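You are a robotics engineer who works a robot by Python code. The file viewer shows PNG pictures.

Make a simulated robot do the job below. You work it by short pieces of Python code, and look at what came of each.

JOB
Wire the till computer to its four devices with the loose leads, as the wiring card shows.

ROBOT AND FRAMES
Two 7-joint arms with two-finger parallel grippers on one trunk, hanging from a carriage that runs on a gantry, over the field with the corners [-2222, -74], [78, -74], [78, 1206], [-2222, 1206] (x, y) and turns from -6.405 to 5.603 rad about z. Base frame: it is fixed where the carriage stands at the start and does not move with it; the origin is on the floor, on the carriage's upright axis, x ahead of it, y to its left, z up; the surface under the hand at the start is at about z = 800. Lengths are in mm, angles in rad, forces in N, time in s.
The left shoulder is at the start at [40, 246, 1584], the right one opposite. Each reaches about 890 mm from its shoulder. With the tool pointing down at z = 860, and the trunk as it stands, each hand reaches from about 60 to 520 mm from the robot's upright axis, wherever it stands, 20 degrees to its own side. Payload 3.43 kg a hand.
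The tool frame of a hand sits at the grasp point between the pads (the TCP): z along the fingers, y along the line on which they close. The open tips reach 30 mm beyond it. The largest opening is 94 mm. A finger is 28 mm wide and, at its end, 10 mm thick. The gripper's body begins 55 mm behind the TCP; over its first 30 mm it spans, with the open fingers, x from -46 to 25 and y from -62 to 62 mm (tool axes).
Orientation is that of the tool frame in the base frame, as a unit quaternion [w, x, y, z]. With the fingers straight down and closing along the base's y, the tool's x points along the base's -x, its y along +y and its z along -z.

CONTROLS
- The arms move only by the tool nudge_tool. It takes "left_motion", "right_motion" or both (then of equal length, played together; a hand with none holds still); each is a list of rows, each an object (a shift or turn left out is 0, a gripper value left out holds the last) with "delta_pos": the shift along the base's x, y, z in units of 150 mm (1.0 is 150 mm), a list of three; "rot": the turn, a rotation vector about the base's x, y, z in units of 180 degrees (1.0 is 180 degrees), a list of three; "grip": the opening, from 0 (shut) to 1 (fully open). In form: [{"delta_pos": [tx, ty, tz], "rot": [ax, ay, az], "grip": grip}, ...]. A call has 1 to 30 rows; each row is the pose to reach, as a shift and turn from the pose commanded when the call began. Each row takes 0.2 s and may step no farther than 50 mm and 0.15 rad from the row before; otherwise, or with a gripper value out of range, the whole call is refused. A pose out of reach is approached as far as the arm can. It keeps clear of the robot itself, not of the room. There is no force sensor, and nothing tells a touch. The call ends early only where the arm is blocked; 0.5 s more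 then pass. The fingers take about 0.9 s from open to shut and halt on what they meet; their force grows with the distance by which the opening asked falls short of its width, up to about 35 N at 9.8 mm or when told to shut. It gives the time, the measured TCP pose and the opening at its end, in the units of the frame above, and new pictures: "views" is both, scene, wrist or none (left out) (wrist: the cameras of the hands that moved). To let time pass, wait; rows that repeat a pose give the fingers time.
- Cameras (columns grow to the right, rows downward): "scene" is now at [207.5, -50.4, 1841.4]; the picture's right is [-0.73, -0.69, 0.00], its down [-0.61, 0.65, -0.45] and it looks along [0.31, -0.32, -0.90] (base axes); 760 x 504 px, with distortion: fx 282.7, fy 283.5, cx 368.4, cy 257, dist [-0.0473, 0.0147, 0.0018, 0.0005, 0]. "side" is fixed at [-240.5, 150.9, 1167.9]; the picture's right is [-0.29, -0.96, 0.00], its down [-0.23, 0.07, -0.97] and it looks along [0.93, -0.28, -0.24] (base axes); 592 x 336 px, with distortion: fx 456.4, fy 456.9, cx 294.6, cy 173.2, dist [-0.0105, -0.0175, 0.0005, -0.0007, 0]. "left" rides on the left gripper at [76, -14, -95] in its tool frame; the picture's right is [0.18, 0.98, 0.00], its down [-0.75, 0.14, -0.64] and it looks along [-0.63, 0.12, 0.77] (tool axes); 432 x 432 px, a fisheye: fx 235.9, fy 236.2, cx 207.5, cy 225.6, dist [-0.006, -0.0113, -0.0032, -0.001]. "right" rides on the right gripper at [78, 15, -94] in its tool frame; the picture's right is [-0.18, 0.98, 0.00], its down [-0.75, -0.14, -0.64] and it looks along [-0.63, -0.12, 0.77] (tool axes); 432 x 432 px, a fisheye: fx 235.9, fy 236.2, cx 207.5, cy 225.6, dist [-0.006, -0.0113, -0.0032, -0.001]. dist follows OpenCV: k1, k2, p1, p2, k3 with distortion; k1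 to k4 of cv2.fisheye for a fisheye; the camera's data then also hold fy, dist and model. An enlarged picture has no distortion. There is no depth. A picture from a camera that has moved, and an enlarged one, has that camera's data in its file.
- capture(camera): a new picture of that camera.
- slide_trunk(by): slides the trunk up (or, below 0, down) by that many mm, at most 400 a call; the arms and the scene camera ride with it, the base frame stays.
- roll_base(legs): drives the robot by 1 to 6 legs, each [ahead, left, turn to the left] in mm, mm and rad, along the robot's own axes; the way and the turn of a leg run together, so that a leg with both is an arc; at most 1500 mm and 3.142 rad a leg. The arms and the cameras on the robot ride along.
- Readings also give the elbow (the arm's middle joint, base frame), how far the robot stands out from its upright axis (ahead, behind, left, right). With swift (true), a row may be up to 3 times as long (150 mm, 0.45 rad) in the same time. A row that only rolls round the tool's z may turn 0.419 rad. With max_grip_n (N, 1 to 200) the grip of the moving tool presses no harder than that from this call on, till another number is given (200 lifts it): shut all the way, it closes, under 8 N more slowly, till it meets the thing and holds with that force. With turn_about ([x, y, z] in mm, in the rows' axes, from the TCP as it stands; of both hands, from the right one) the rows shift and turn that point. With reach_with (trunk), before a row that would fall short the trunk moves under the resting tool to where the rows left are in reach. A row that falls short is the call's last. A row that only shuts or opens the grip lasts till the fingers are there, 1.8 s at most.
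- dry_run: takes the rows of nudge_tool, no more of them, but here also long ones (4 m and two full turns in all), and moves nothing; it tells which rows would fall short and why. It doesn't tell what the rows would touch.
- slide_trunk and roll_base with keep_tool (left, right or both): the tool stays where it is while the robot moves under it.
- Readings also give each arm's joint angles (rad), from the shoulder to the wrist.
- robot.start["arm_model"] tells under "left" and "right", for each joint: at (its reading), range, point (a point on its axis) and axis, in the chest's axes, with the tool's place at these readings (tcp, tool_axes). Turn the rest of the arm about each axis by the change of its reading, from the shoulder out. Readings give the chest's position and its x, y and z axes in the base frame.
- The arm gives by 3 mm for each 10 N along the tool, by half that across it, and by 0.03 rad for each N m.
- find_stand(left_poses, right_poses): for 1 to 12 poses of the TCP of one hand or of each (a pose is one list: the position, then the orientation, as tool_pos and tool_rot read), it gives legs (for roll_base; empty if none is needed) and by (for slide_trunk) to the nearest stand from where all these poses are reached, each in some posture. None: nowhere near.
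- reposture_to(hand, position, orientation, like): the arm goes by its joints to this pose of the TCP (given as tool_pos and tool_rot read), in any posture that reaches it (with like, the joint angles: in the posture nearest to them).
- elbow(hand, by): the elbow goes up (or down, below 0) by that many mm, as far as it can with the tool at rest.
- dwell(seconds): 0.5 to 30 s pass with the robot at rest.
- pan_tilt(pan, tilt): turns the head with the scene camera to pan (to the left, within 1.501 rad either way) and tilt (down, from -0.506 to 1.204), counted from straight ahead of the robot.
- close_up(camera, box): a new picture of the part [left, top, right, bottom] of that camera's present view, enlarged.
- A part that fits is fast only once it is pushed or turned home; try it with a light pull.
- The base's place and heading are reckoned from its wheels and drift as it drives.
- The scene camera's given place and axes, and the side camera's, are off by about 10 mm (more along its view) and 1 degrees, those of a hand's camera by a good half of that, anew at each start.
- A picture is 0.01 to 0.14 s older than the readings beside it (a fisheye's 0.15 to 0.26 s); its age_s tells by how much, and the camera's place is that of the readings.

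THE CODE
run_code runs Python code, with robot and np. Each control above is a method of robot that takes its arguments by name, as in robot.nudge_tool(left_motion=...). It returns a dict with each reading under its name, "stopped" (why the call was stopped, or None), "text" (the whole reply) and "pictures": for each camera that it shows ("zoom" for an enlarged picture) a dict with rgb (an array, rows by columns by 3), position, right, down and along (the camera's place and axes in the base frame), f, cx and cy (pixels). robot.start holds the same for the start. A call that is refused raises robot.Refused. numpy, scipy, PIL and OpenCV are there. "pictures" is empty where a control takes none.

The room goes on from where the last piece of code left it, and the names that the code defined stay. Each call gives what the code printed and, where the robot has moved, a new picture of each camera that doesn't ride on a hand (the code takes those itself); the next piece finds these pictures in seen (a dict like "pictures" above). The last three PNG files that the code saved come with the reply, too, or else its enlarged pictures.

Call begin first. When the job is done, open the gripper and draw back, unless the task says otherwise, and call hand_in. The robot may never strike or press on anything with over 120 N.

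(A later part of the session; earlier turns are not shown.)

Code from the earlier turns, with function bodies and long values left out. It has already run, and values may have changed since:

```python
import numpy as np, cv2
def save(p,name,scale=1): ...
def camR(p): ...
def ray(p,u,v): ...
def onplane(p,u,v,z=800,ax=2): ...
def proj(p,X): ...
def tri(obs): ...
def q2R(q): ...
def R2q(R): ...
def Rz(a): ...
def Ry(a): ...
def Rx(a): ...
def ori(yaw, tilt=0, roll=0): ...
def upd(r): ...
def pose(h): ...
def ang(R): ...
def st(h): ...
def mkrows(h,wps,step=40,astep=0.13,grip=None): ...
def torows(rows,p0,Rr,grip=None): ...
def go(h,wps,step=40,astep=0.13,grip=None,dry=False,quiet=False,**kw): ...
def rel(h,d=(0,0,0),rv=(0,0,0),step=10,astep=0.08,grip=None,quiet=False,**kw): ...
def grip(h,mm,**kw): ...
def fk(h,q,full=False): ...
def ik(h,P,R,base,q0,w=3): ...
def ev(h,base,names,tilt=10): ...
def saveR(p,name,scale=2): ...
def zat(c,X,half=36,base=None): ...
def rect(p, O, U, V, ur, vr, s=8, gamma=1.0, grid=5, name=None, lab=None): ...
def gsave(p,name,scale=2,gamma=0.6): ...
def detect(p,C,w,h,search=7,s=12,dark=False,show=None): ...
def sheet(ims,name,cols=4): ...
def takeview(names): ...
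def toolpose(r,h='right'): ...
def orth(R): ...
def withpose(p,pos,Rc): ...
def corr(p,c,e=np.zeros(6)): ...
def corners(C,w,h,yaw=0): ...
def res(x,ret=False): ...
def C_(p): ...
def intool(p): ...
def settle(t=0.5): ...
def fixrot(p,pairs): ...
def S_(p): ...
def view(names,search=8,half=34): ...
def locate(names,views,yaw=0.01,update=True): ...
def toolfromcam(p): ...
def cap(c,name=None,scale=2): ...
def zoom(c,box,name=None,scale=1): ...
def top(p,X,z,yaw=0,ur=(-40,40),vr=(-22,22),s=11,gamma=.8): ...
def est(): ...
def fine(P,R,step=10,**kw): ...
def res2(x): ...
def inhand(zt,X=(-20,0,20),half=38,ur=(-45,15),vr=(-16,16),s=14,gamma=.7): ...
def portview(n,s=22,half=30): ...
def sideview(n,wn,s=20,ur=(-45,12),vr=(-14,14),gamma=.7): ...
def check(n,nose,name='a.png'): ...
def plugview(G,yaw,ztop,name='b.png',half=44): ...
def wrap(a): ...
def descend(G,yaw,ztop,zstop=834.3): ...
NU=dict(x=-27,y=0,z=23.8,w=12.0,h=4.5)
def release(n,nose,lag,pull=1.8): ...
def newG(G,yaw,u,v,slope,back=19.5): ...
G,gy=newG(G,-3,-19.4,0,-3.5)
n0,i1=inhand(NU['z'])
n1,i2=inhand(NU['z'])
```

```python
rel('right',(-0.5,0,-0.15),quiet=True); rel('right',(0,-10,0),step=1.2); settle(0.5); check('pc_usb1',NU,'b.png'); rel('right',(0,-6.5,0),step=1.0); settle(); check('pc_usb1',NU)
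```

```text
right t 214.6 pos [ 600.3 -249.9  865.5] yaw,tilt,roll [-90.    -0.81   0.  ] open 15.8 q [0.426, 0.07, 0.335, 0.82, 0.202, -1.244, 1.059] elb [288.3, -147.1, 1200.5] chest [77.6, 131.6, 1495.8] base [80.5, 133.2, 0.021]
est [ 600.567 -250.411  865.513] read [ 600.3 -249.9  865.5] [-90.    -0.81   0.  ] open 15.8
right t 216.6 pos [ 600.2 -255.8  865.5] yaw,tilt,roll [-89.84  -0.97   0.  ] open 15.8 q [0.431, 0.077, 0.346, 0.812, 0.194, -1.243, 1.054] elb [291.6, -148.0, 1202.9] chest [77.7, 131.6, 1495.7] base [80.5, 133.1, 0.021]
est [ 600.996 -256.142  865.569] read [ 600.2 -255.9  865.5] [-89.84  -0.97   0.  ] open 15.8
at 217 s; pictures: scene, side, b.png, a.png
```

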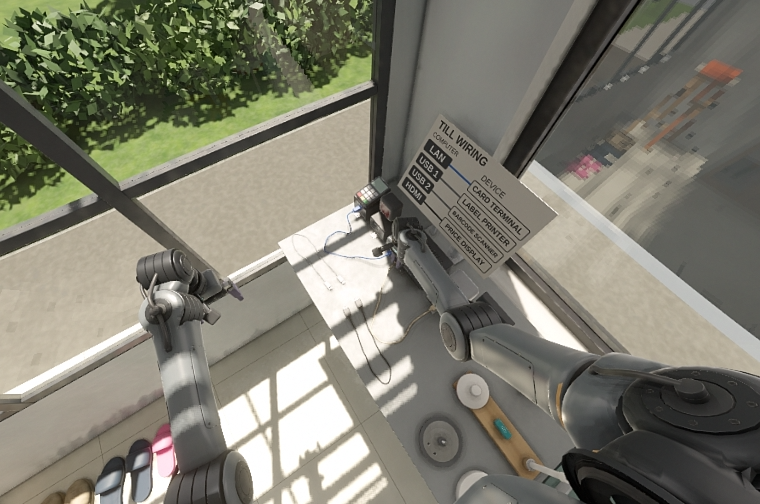

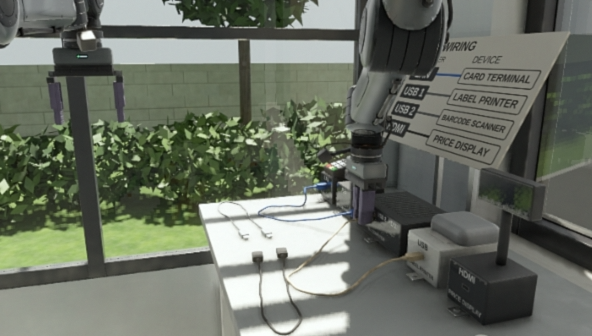

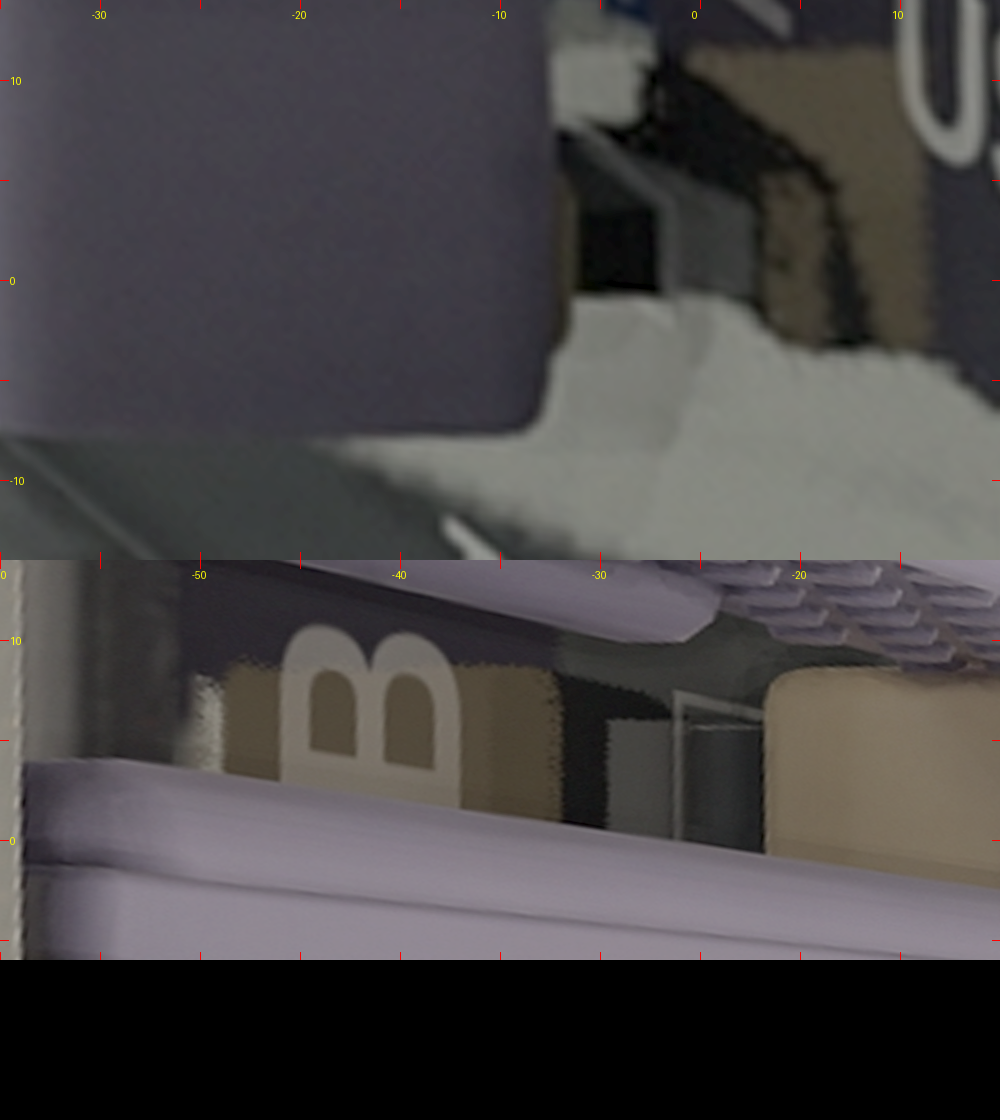

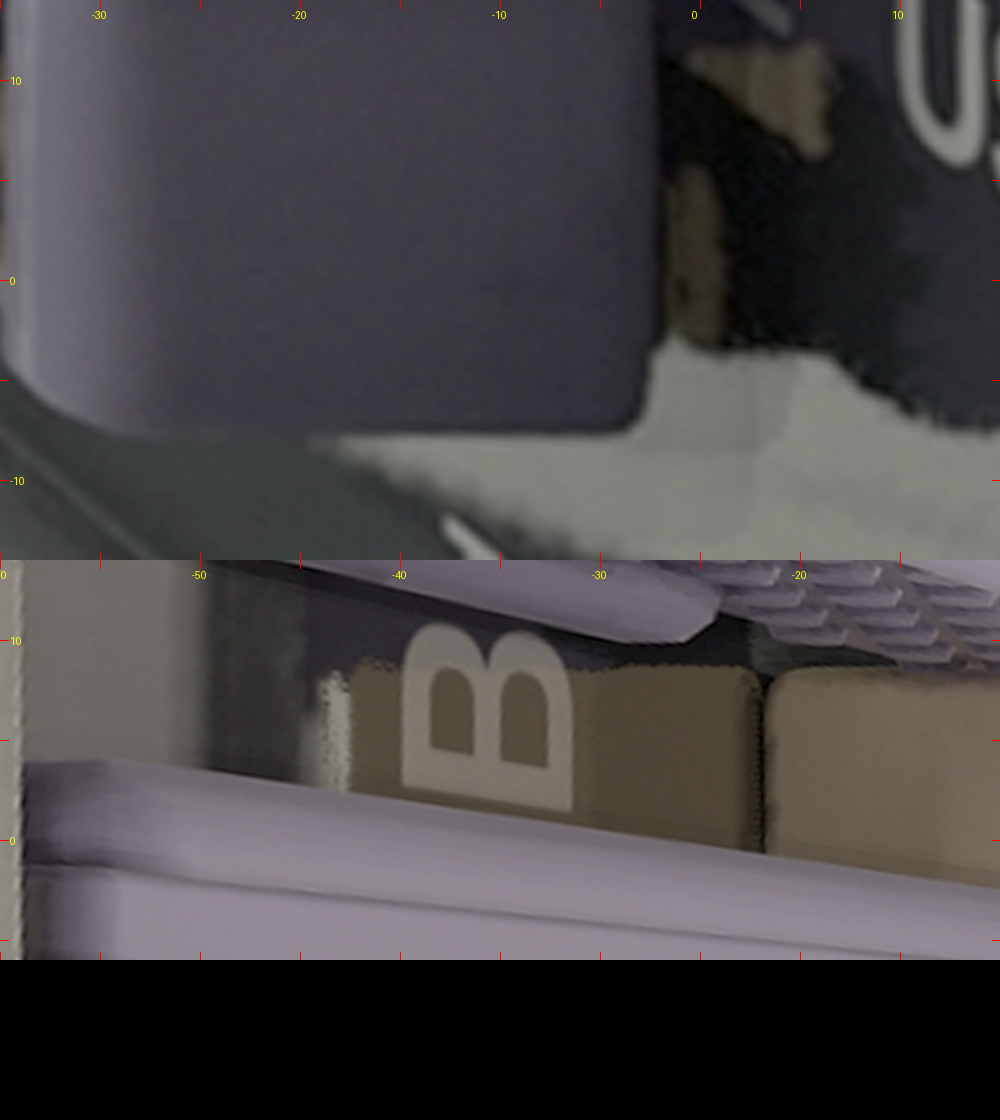

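```python
release('pc_usb1',NU,6.2)
go('right',[((590,-140,930),ori(-90))],step=25)
r=upd(robot.roll_base(legs=[[0,0,1.02],[-60*np.sin(1.04),-60*np.cos(1.04),0]],keep_tool='right')); st('right')
go('right',[((650,-110,915),ori(-100))],step=25)
r=upd(robot.slide_trunk(by=-85,keep_tool='right')); st('right'); st('left')
upd(robot.pan_tilt(pan=-1.35,tilt=0.95))
go('right',[((680,-70,900),ori(-135,0)),((682,-55,872),ori(-182,0)),((682,-55,830),None),((682,-55,872),None),((682,-5,872),None),((682,-5,830),None),((682,-5,880),None),((756,-200,880),ori(-90)),((756,-256,864),None),((556,-200,880),None),((556,-256,864),None)],dry=True)
```

```text
under pull [ 600.917 -256.123  865.399]
right t 220.7 pos [ 599.9 -255.6  864.1] yaw,tilt,roll [-90.    -0.32   0.16] open 32.6 q [0.424, 0.075, 0.337, 0.819, 0.204, -1.237, 1.056] elb [289.2, -146.9, 1201.8] chest [77.9, 131.3, 1496.1] base [80.5, 133.1, 0.021]
right t 224.1 pos [ 600.9 -196.1  914.4] yaw,tilt,roll [-90.08  -0.32   0.16] open 32.6 q [0.321, 0.009, 0.183, 1.122, 0.326, -1.429, 1.087] elb [259.0, -121.7, 1181.7] chest [77.9, 131.2, 1496.1] base [80.5, 133.2, 0.021]
right t 225.6 pos [ 590.4 -140.5  930.9] yaw,tilt,roll [-90.     0.24  -0.08] open 32.6 q [0.26, -0.019, 0.03, 1.243, 0.415, -1.497, 1.147] elb [240.3, -107.4, 1177.0] chest [78.0, 131.2, 1496.1] base [80.5, 133.2, 0.021]
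right t 235.9 pos [ 590.2 -140.7  931.4] yaw,tilt,roll [-90.16  -0.08  -0.08] open 32.6 q [-0.047, -0.225, 1.325, 1.784, 0.51, -1.553, 0.766] elb [265.4, -5.4, 1159.3] chest [77.6, 71.1, 1495.2] base [76.4, 71.5, 1.032]
right t 236.9 pos [ 648.6 -109.9  914.9] yaw,tilt,roll [-99.66  -0.06  -0.25] open 32.6 q [0.007, -0.08, 1.204, 1.59, 0.616, -1.511, 0.953] elb [318.5, -11.0, 1155.6] chest [77.5, 70.8, 1495.3] base [76.4, 71.3, 1.032]
right t 238.8 pos [ 648.8 -111.1  915.5] yaw,tilt,roll [-99.98   0.16   0.01] open 32.6 q [-0.162, -0.028, 1.047, 1.836, 0.672, -1.773, 1.077] elb [303.4, -64.0, 1075.8] chest [77.8, 69.0, 1411.7] base [76.4, 71.3, 1.032]
left t 238.8 pos [ 275.2  649.4 1002.6] yaw,tilt,roll [59.33 -0.    0.  ] open 93.7 q [0.574, -0.122, -0.157, 1.196, -0.075, -1.782, 0.271] elb [31.1, 385.9, 1149.1] chest [77.8, 69.0, 1411.7] base [76.4, 71.3, 1.032]
every row is in reach
at 240 s; pictures: scene, side, c.png
```

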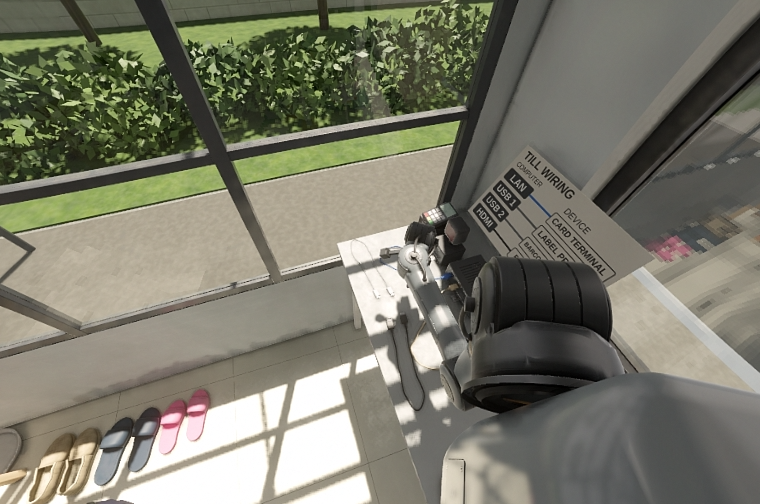

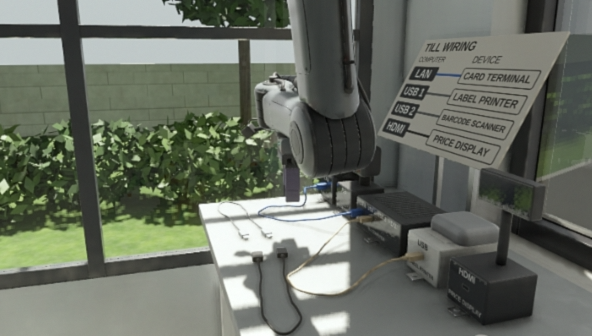

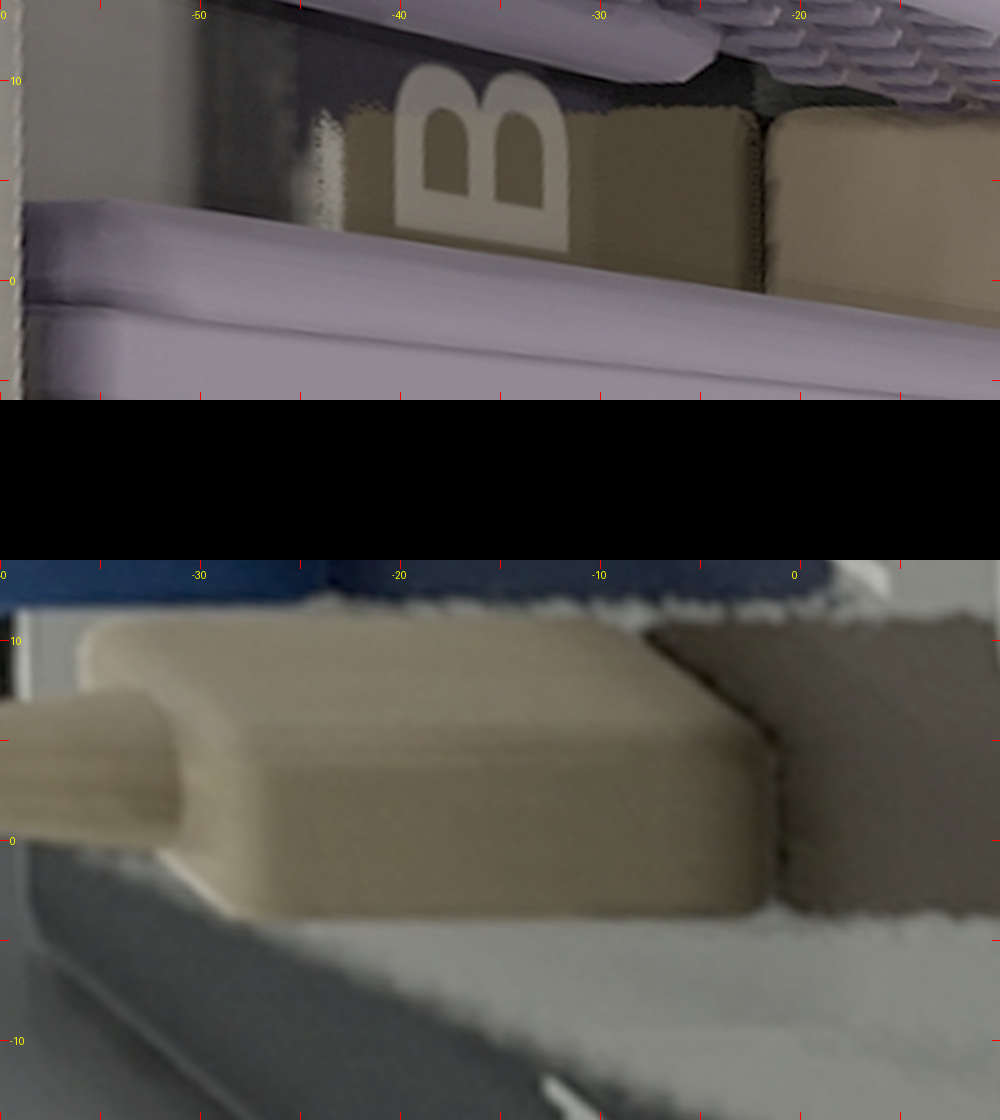

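```python
go('right',[((675,-75,900),ori(-140,0)),((680,-56,872),ori(-182,0))],step=30); settle()
G=np.array([680,-56,830.]); plugview(G,-182,808.6); cap('right','a.png');
```

```text
right t 243.1 pos [681.8 -54.8 871.5] yaw,tilt,roll [177.94  -0.11  -0.12] open 32.6 q [-0.037, 0.093, 0.846, 1.562, 1.216, -1.667, 2.154] elb [361.7, -41.7, 1074.1] chest [77.8, 70.9, 1411.2] base [76.4, 71.3, 1.032]
est [681.961 -54.971 871.27 ]
at 244 s; pictures: scene, side, b.png, a.png
```

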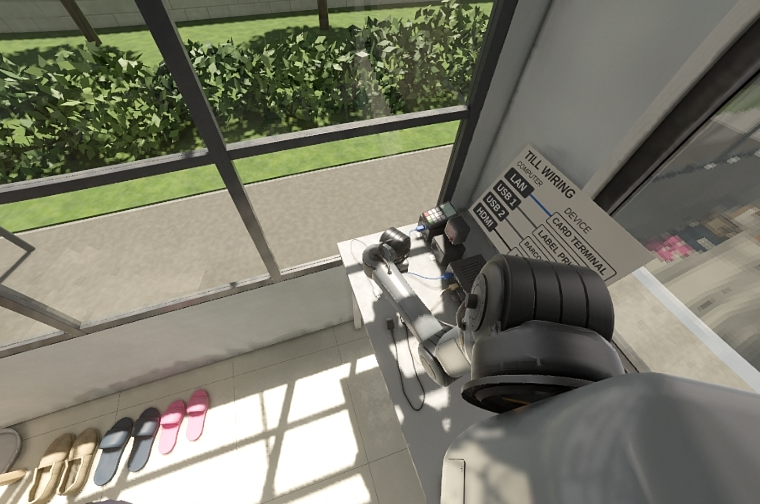

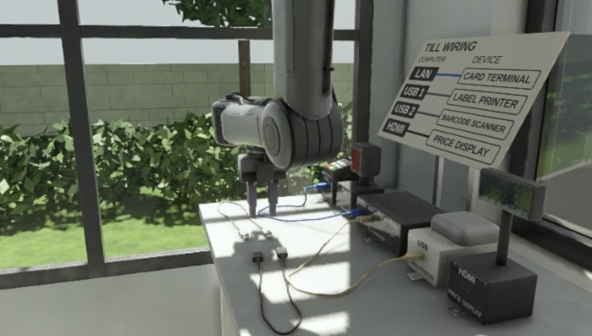

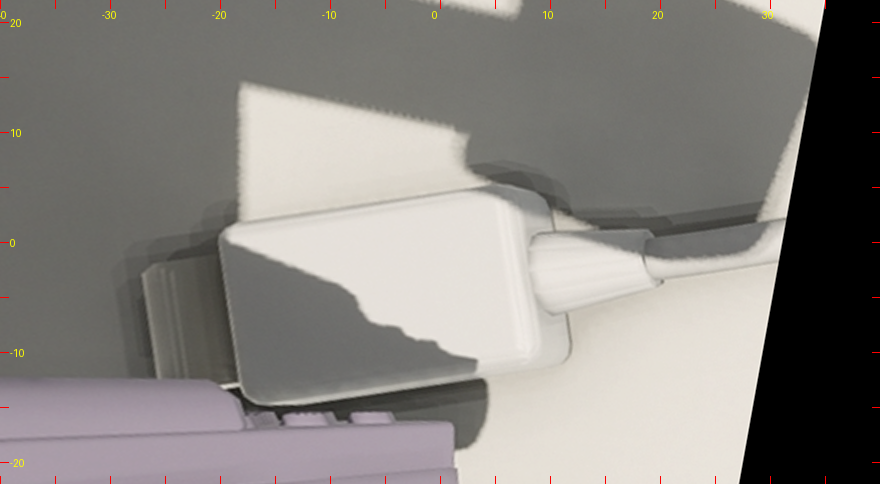

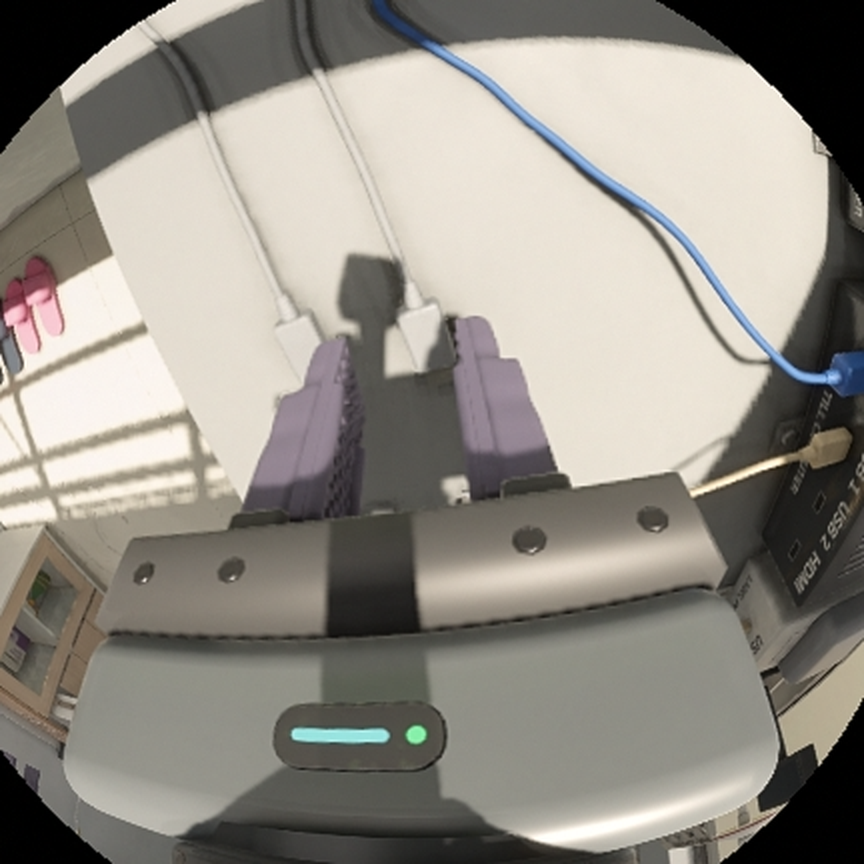

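```python
G,gy=newG(G,-182,-19.1,-6.7,8.2); descend(G,gy,808.6);
```

```text
G [680.064 -59.923 830.   ] -173.8
right t 245.8 pos [678.6 -59.8 833.1] yaw,tilt,roll [-173.81   -0.12   -0.11] open 32.6 q [0.098, 0.005, 1.047, 1.473, 1.054, -1.48, 1.972] elb [359.3, 4.4, 1074.8] chest [77.7, 70.7, 1411.2] base [76.4, 71.3, 1.032]
z mid 855.4687462157729
est [678.602 -60.445 833.907]
at 246 s; pictures: scene, side, b.png
```

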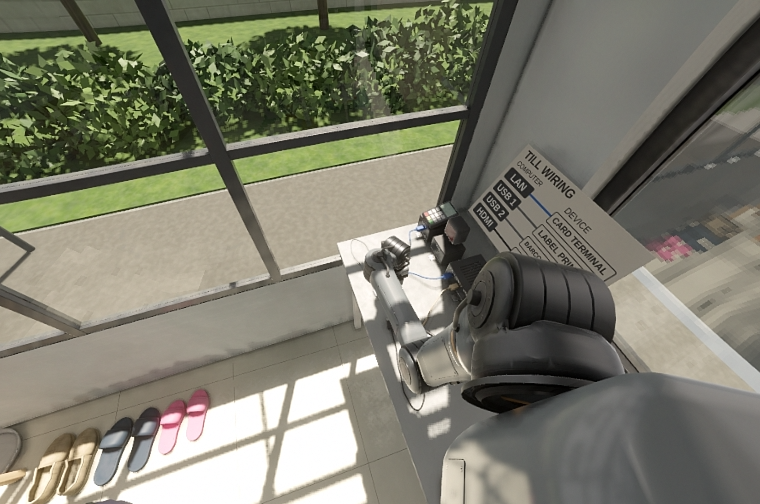

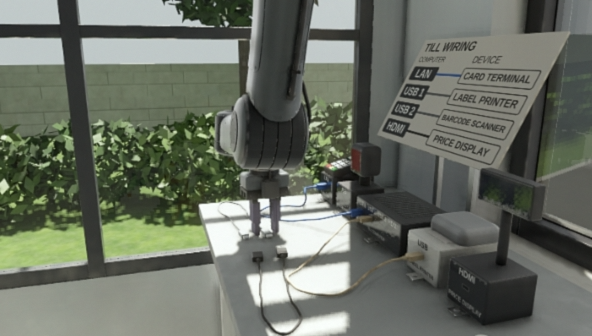

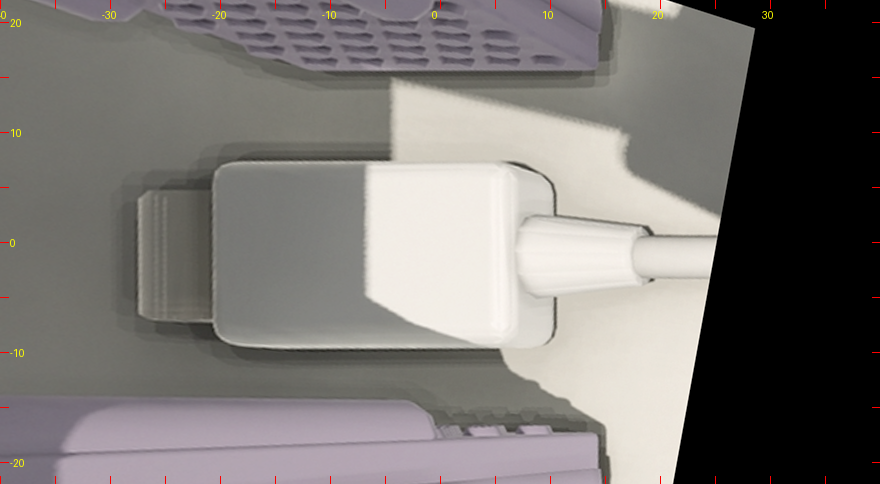

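```python
rel('right',(3.0,0.0,-3.8),step=2.5,quiet=True); grip('right',0); settle(); print(est()[0])
n0,i1=inhand(NU['z'])
rel('right',(0,0,45),step=9,quiet=True)
go('right',[((710,-110,905),ori(-140)),((745,-165,895),ori(-95)),((756.4,-205,868),ori(-90))],step=15,astep=0.08); settle()
n1,i2=inhand(NU['z']); sheet([i1,i2],'b.png',1)
fine((756.4,-220,865.0),ori(-90)); cap('right','c.png')
zs=S_(zat('side',(756,-280,920),70,S_(cap('side')))); rect(zs,(756,-275,839),(0,-1,0),(0,0,1),(-110,70),(-20,170),s=5,gamma=.6,grid=10).save('a.png')
```

```text
right t 247.8 pos [681.2 -60.4 830.8] yaw,tilt,roll [-173.81   -0.01   -0.11] open 16.0 q [0.099, 0.003, 1.058, 1.464, 0.99, -1.471, 2.026] elb [359.3, 4.4, 1074.8] chest [77.7, 70.7, 1411.2] base [76.4, 71.3, 1.032]
[681.825 -61.109 831.083]
right t 254.5 pos [ 754.6 -205.8  868.4] yaw,tilt,roll [-90.    -0.32   0.16] open 16.0 q [0.063, 0.278, 1.381, 1.272, 0.321, -1.555, 0.899] elb [428.8, -60.2, 1095.5] chest [77.8, 70.7, 1411.2] base [76.4, 71.3, 1.032]
at [ 757.23  -220.324  864.559] [-89.59   0.24   0.  ] err [ 0.83  -0.324 -0.441] open 16.0
at 256 s; pictures: scene, side, b.png, c.png, a.png
```

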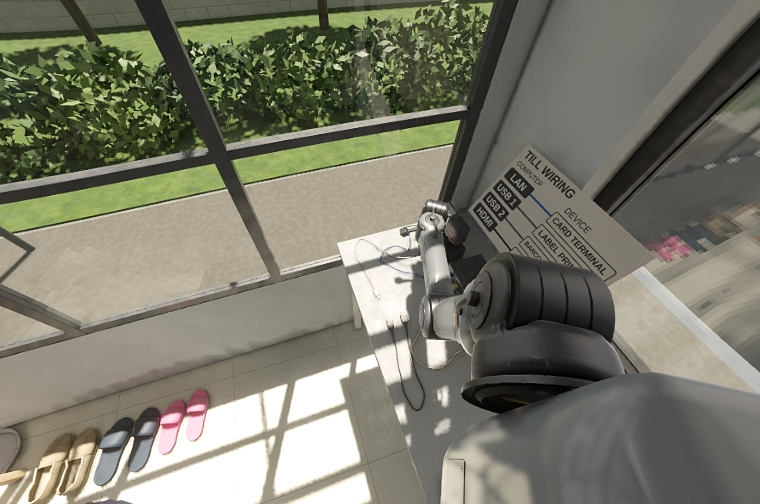

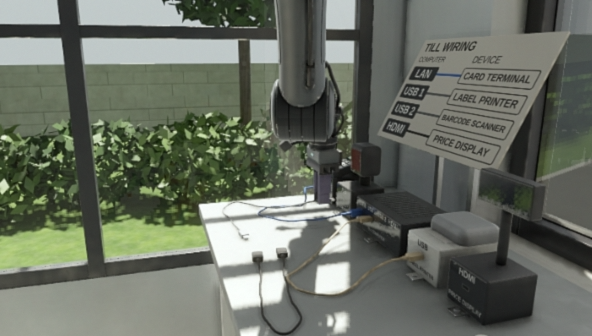

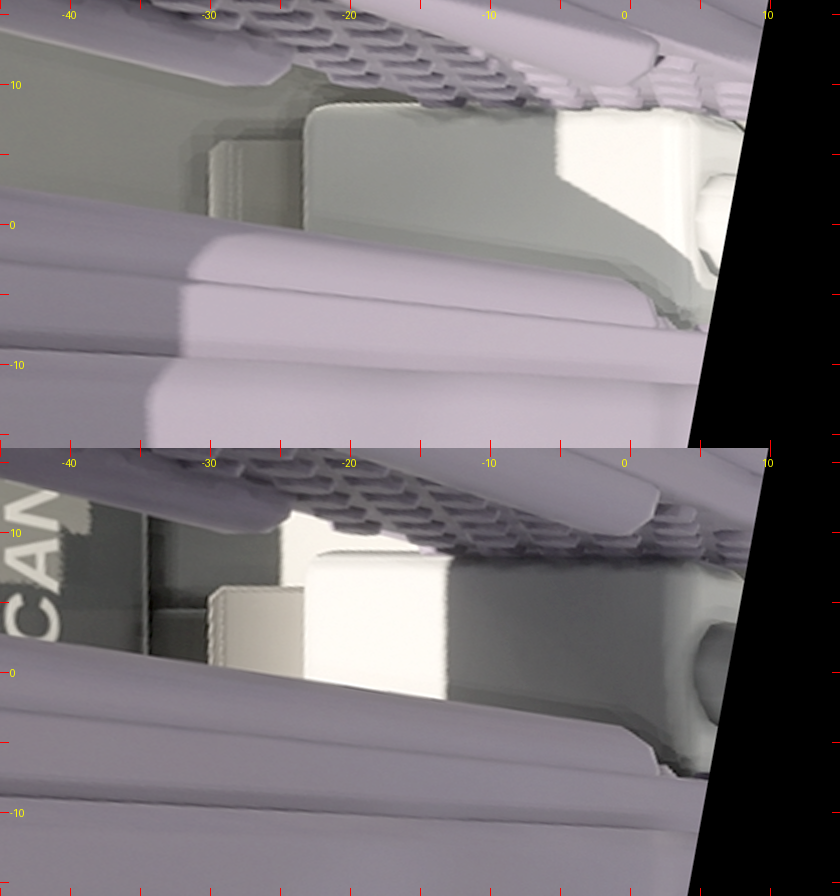

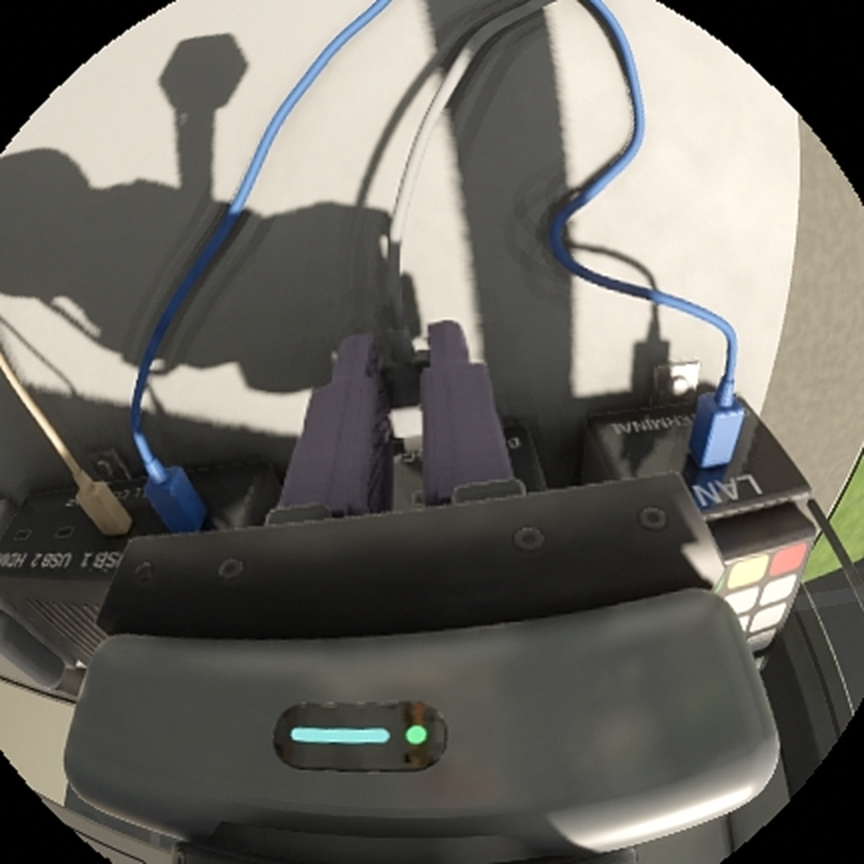

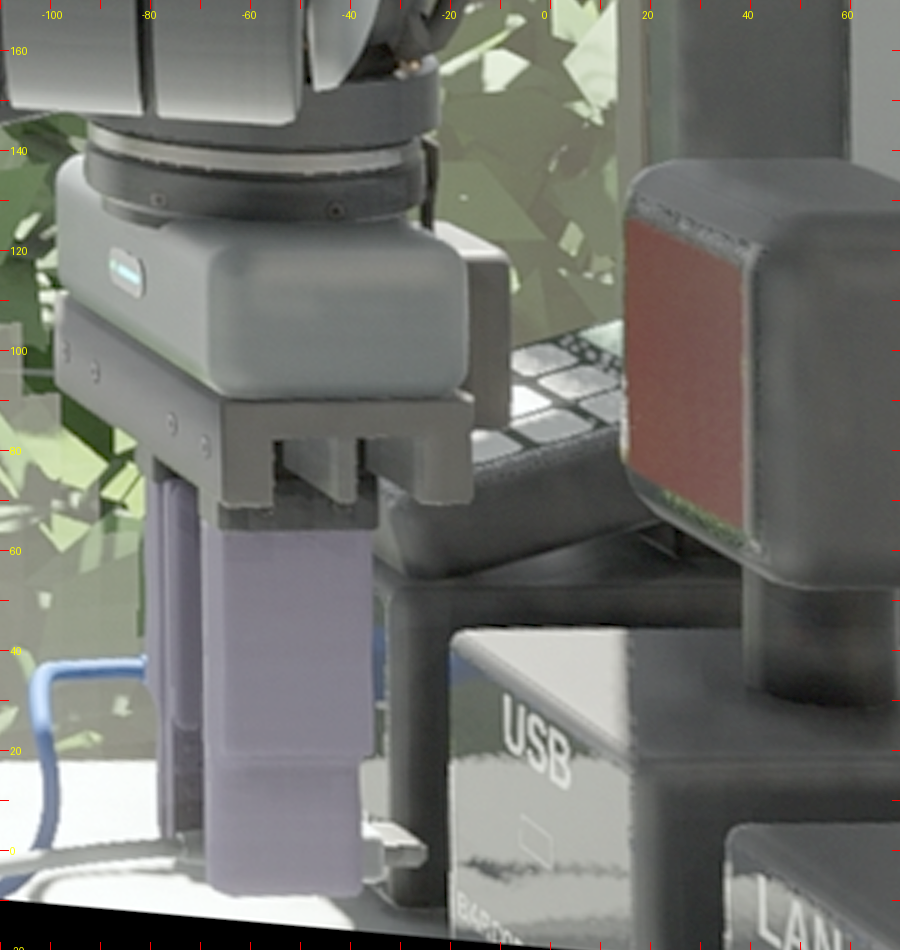

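```python
NU['x']=-30.1; NU['z']=24.3
rel('right',(-0.5,-13,0.8),step=4); settle(); check('scan',NU)
```

```text
right t 257.5 pos [ 756.2 -233.4  864.6] yaw,tilt,roll [-89.51   0.16  -0.  ] open 16.0 q [0.051, 0.319, 1.433, 1.215, 0.297, -1.532, 0.864] elb [438.5, -73.6, 1100.5] chest [77.6, 70.7, 1411.2] base [76.4, 71.3, 1.032]
est [ 756.357 -233.354  865.922] read [ 756.2 -233.2  864.5] [-89.51   0.16  -0.  ] open 16.0
at 258 s; pictures: scene, side, a.png
```

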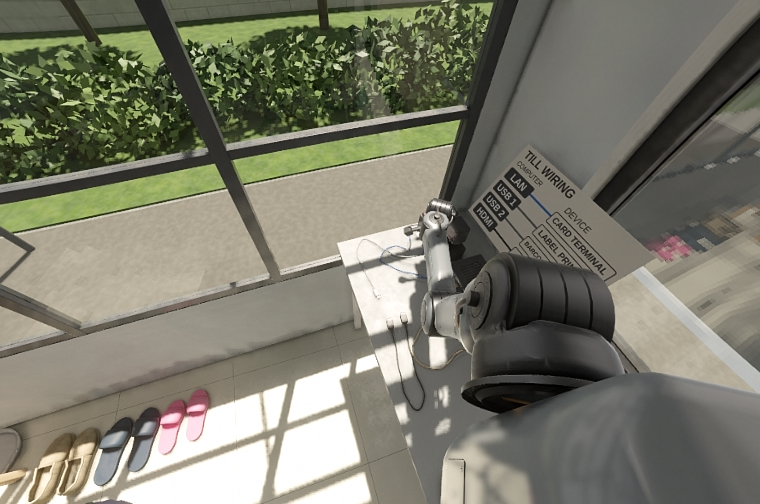

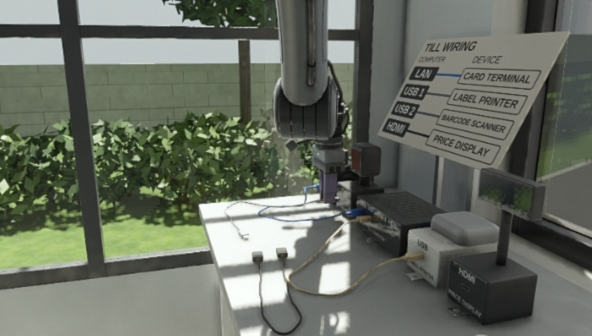

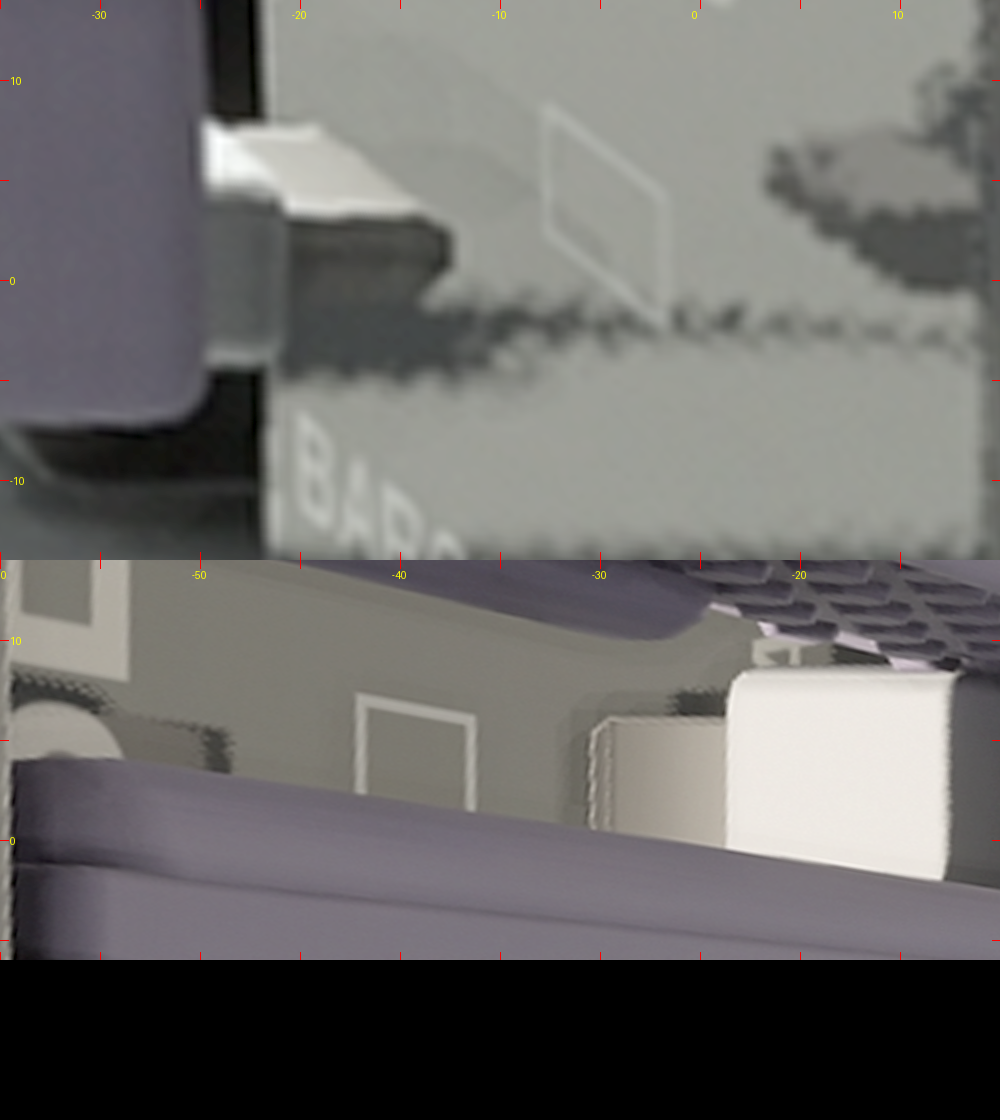

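```python
rel('right',(0.25,-8.5,0.1),step=3); settle(); check('scan',NU)
```

```text
right t 258.8 pos [ 756.1 -241.4  865.9] yaw,tilt,roll [-89.51   0.16  -0.  ] open 16.0 q [0.049, 0.33, 1.449, 1.199, 0.29, -1.531, 0.855] elb [441.7, -75.6, 1100.4] chest [77.7, 70.7, 1411.2] base [76.4, 71.3, 1.032]
est [ 756.009 -242.01   866.593] read [ 756.1 -241.3  866. ] [-89.51   0.16  -0.  ] open 16.0
at 259 s; pictures: scene, side, a.png
```

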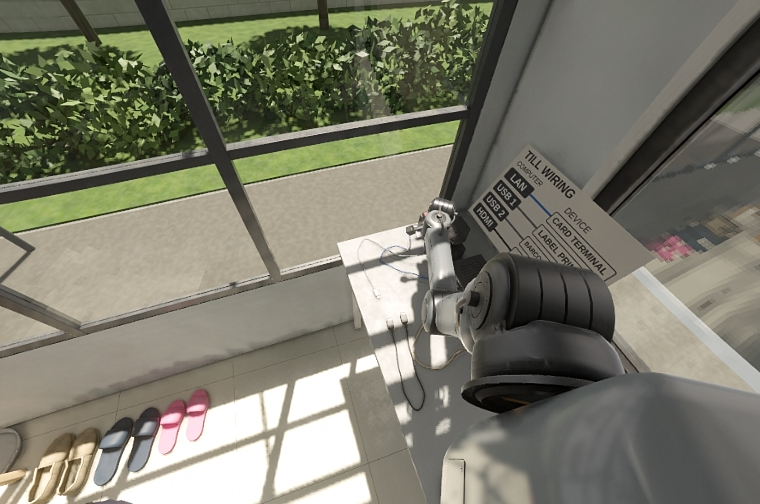

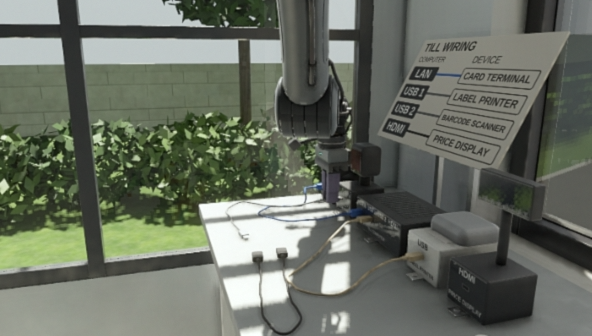

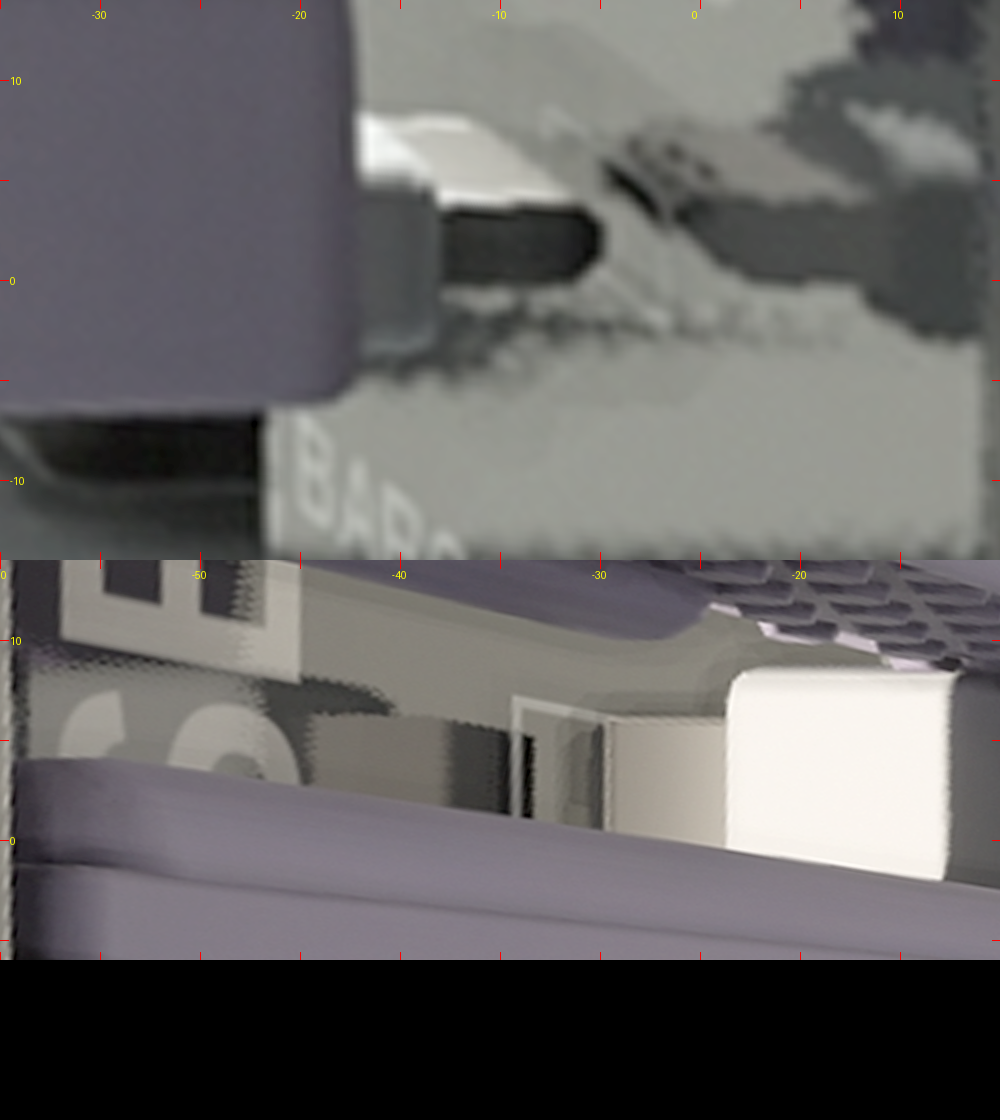

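```python
rel('right',(0.35,0,-0.45),quiet=True); rel('right',(0,-12,0),step=1.2); settle(0.5); check('scan',NU,'b.png')
def headview(name):
    zs=S_(zat('side',(756,-290,930),50,S_(cap('side')))); rect(zs,(756,-275,839),(0,-1,0),(0,0,1),(-60,60),(40,150),s=7,gamma=.6,grid=10).save(name)
headview('a.png')
```

```text
right t 262.1 pos [ 756.9 -248.6  865.3] yaw,tilt,roll [-89.51  -0.32  -0.16] open 16.0 q [0.047, 0.349, 1.473, 1.175, 0.281, -1.529, 0.841] elb [446.4, -82.5, 1101.2] chest [77.1, 72.9, 1410.4] base [76.4, 71.4, 1.032]
est [ 757.233 -247.87   865.245] read [ 756.9 -248.7  865.3] [-89.51  -0.32  -0.16] open 16.0
at 263 s; pictures: scene, side, b.png, a.png
```

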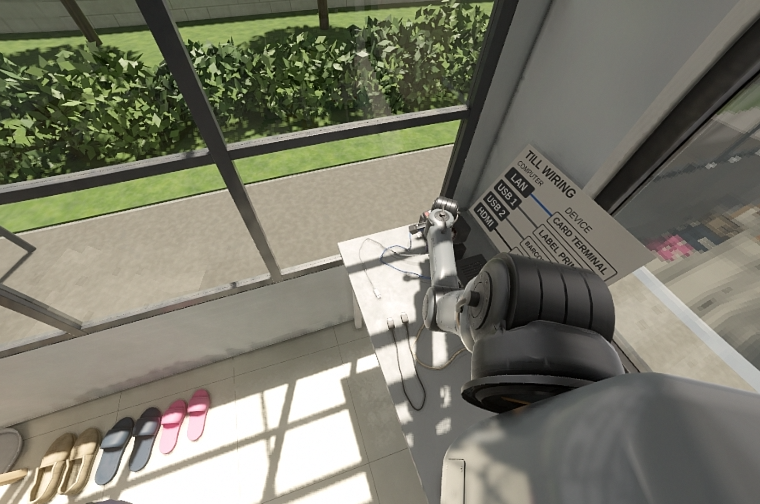

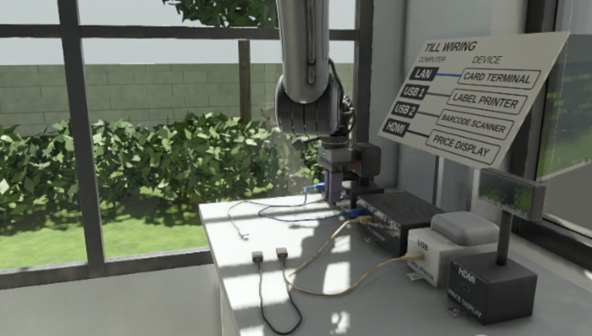

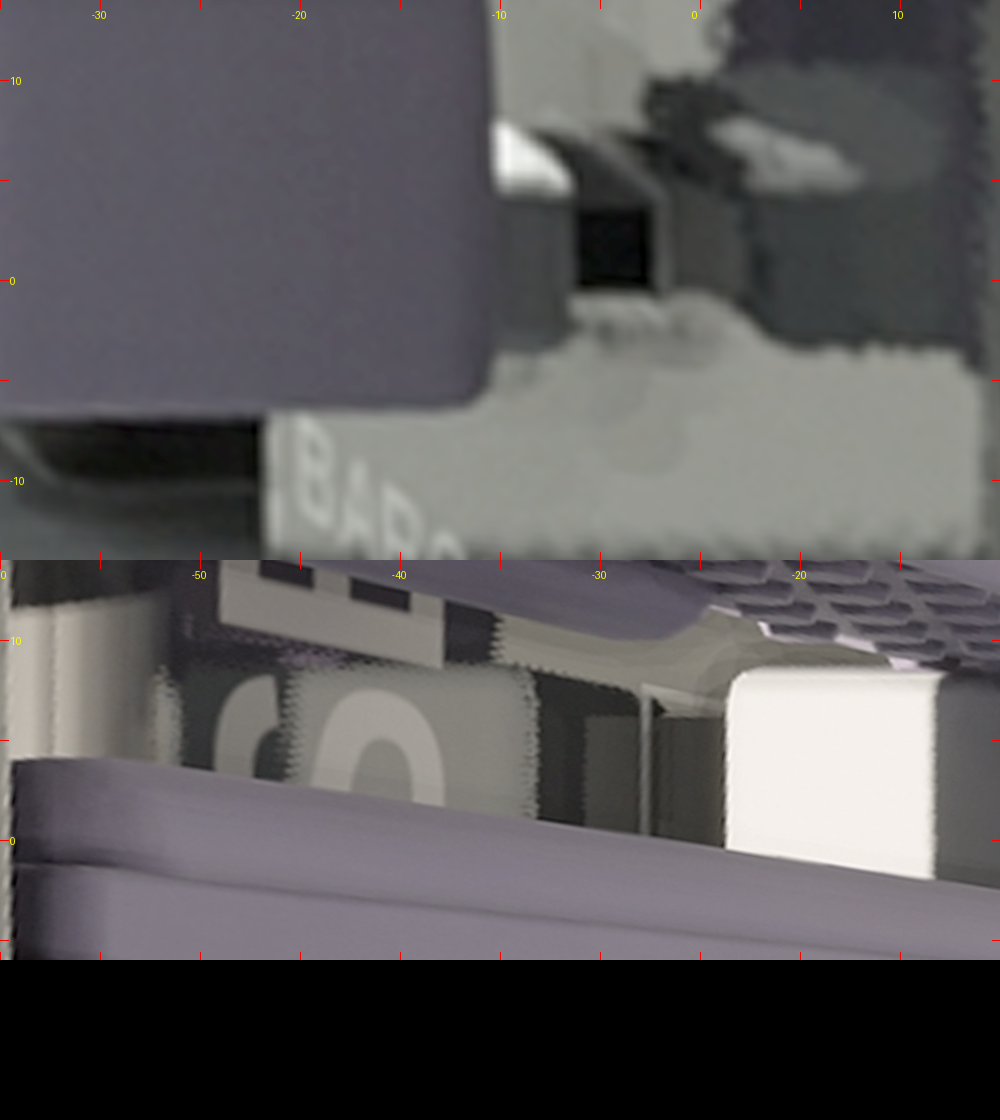

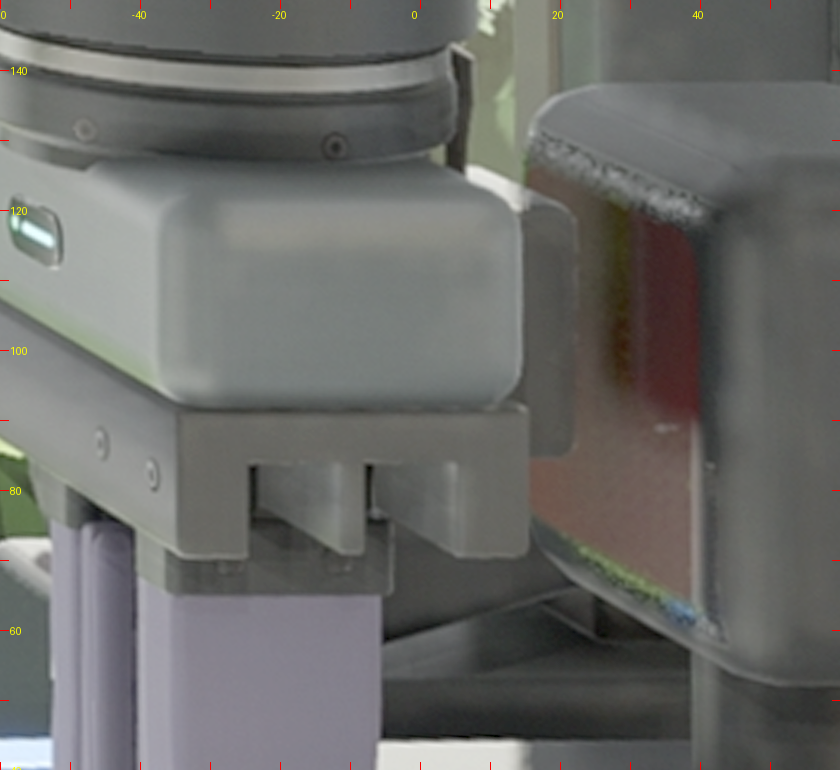

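```python
rel('right',(0,-6,0),step=1.0); settle(); check('scan',NU); headview('b.png')
```

```text
right t 264.0 pos [ 756.1 -253.3  865.8] yaw,tilt,roll [-89.67  -0.41  -0.24] open 16.0 q [0.045, 0.361, 1.484, 1.159, 0.276, -1.527, 0.836] elb [449.3, -82.6, 1103.6] chest [77.0, 73.1, 1410.4] base [76.4, 71.4, 1.032]
est [ 756.978 -253.283  866.039] read [ 756.1 -253.3  865.8] [-89.67  -0.41  -0.24] open 16.0
at 265 s; pictures: scene, side, a.png, b.png
```

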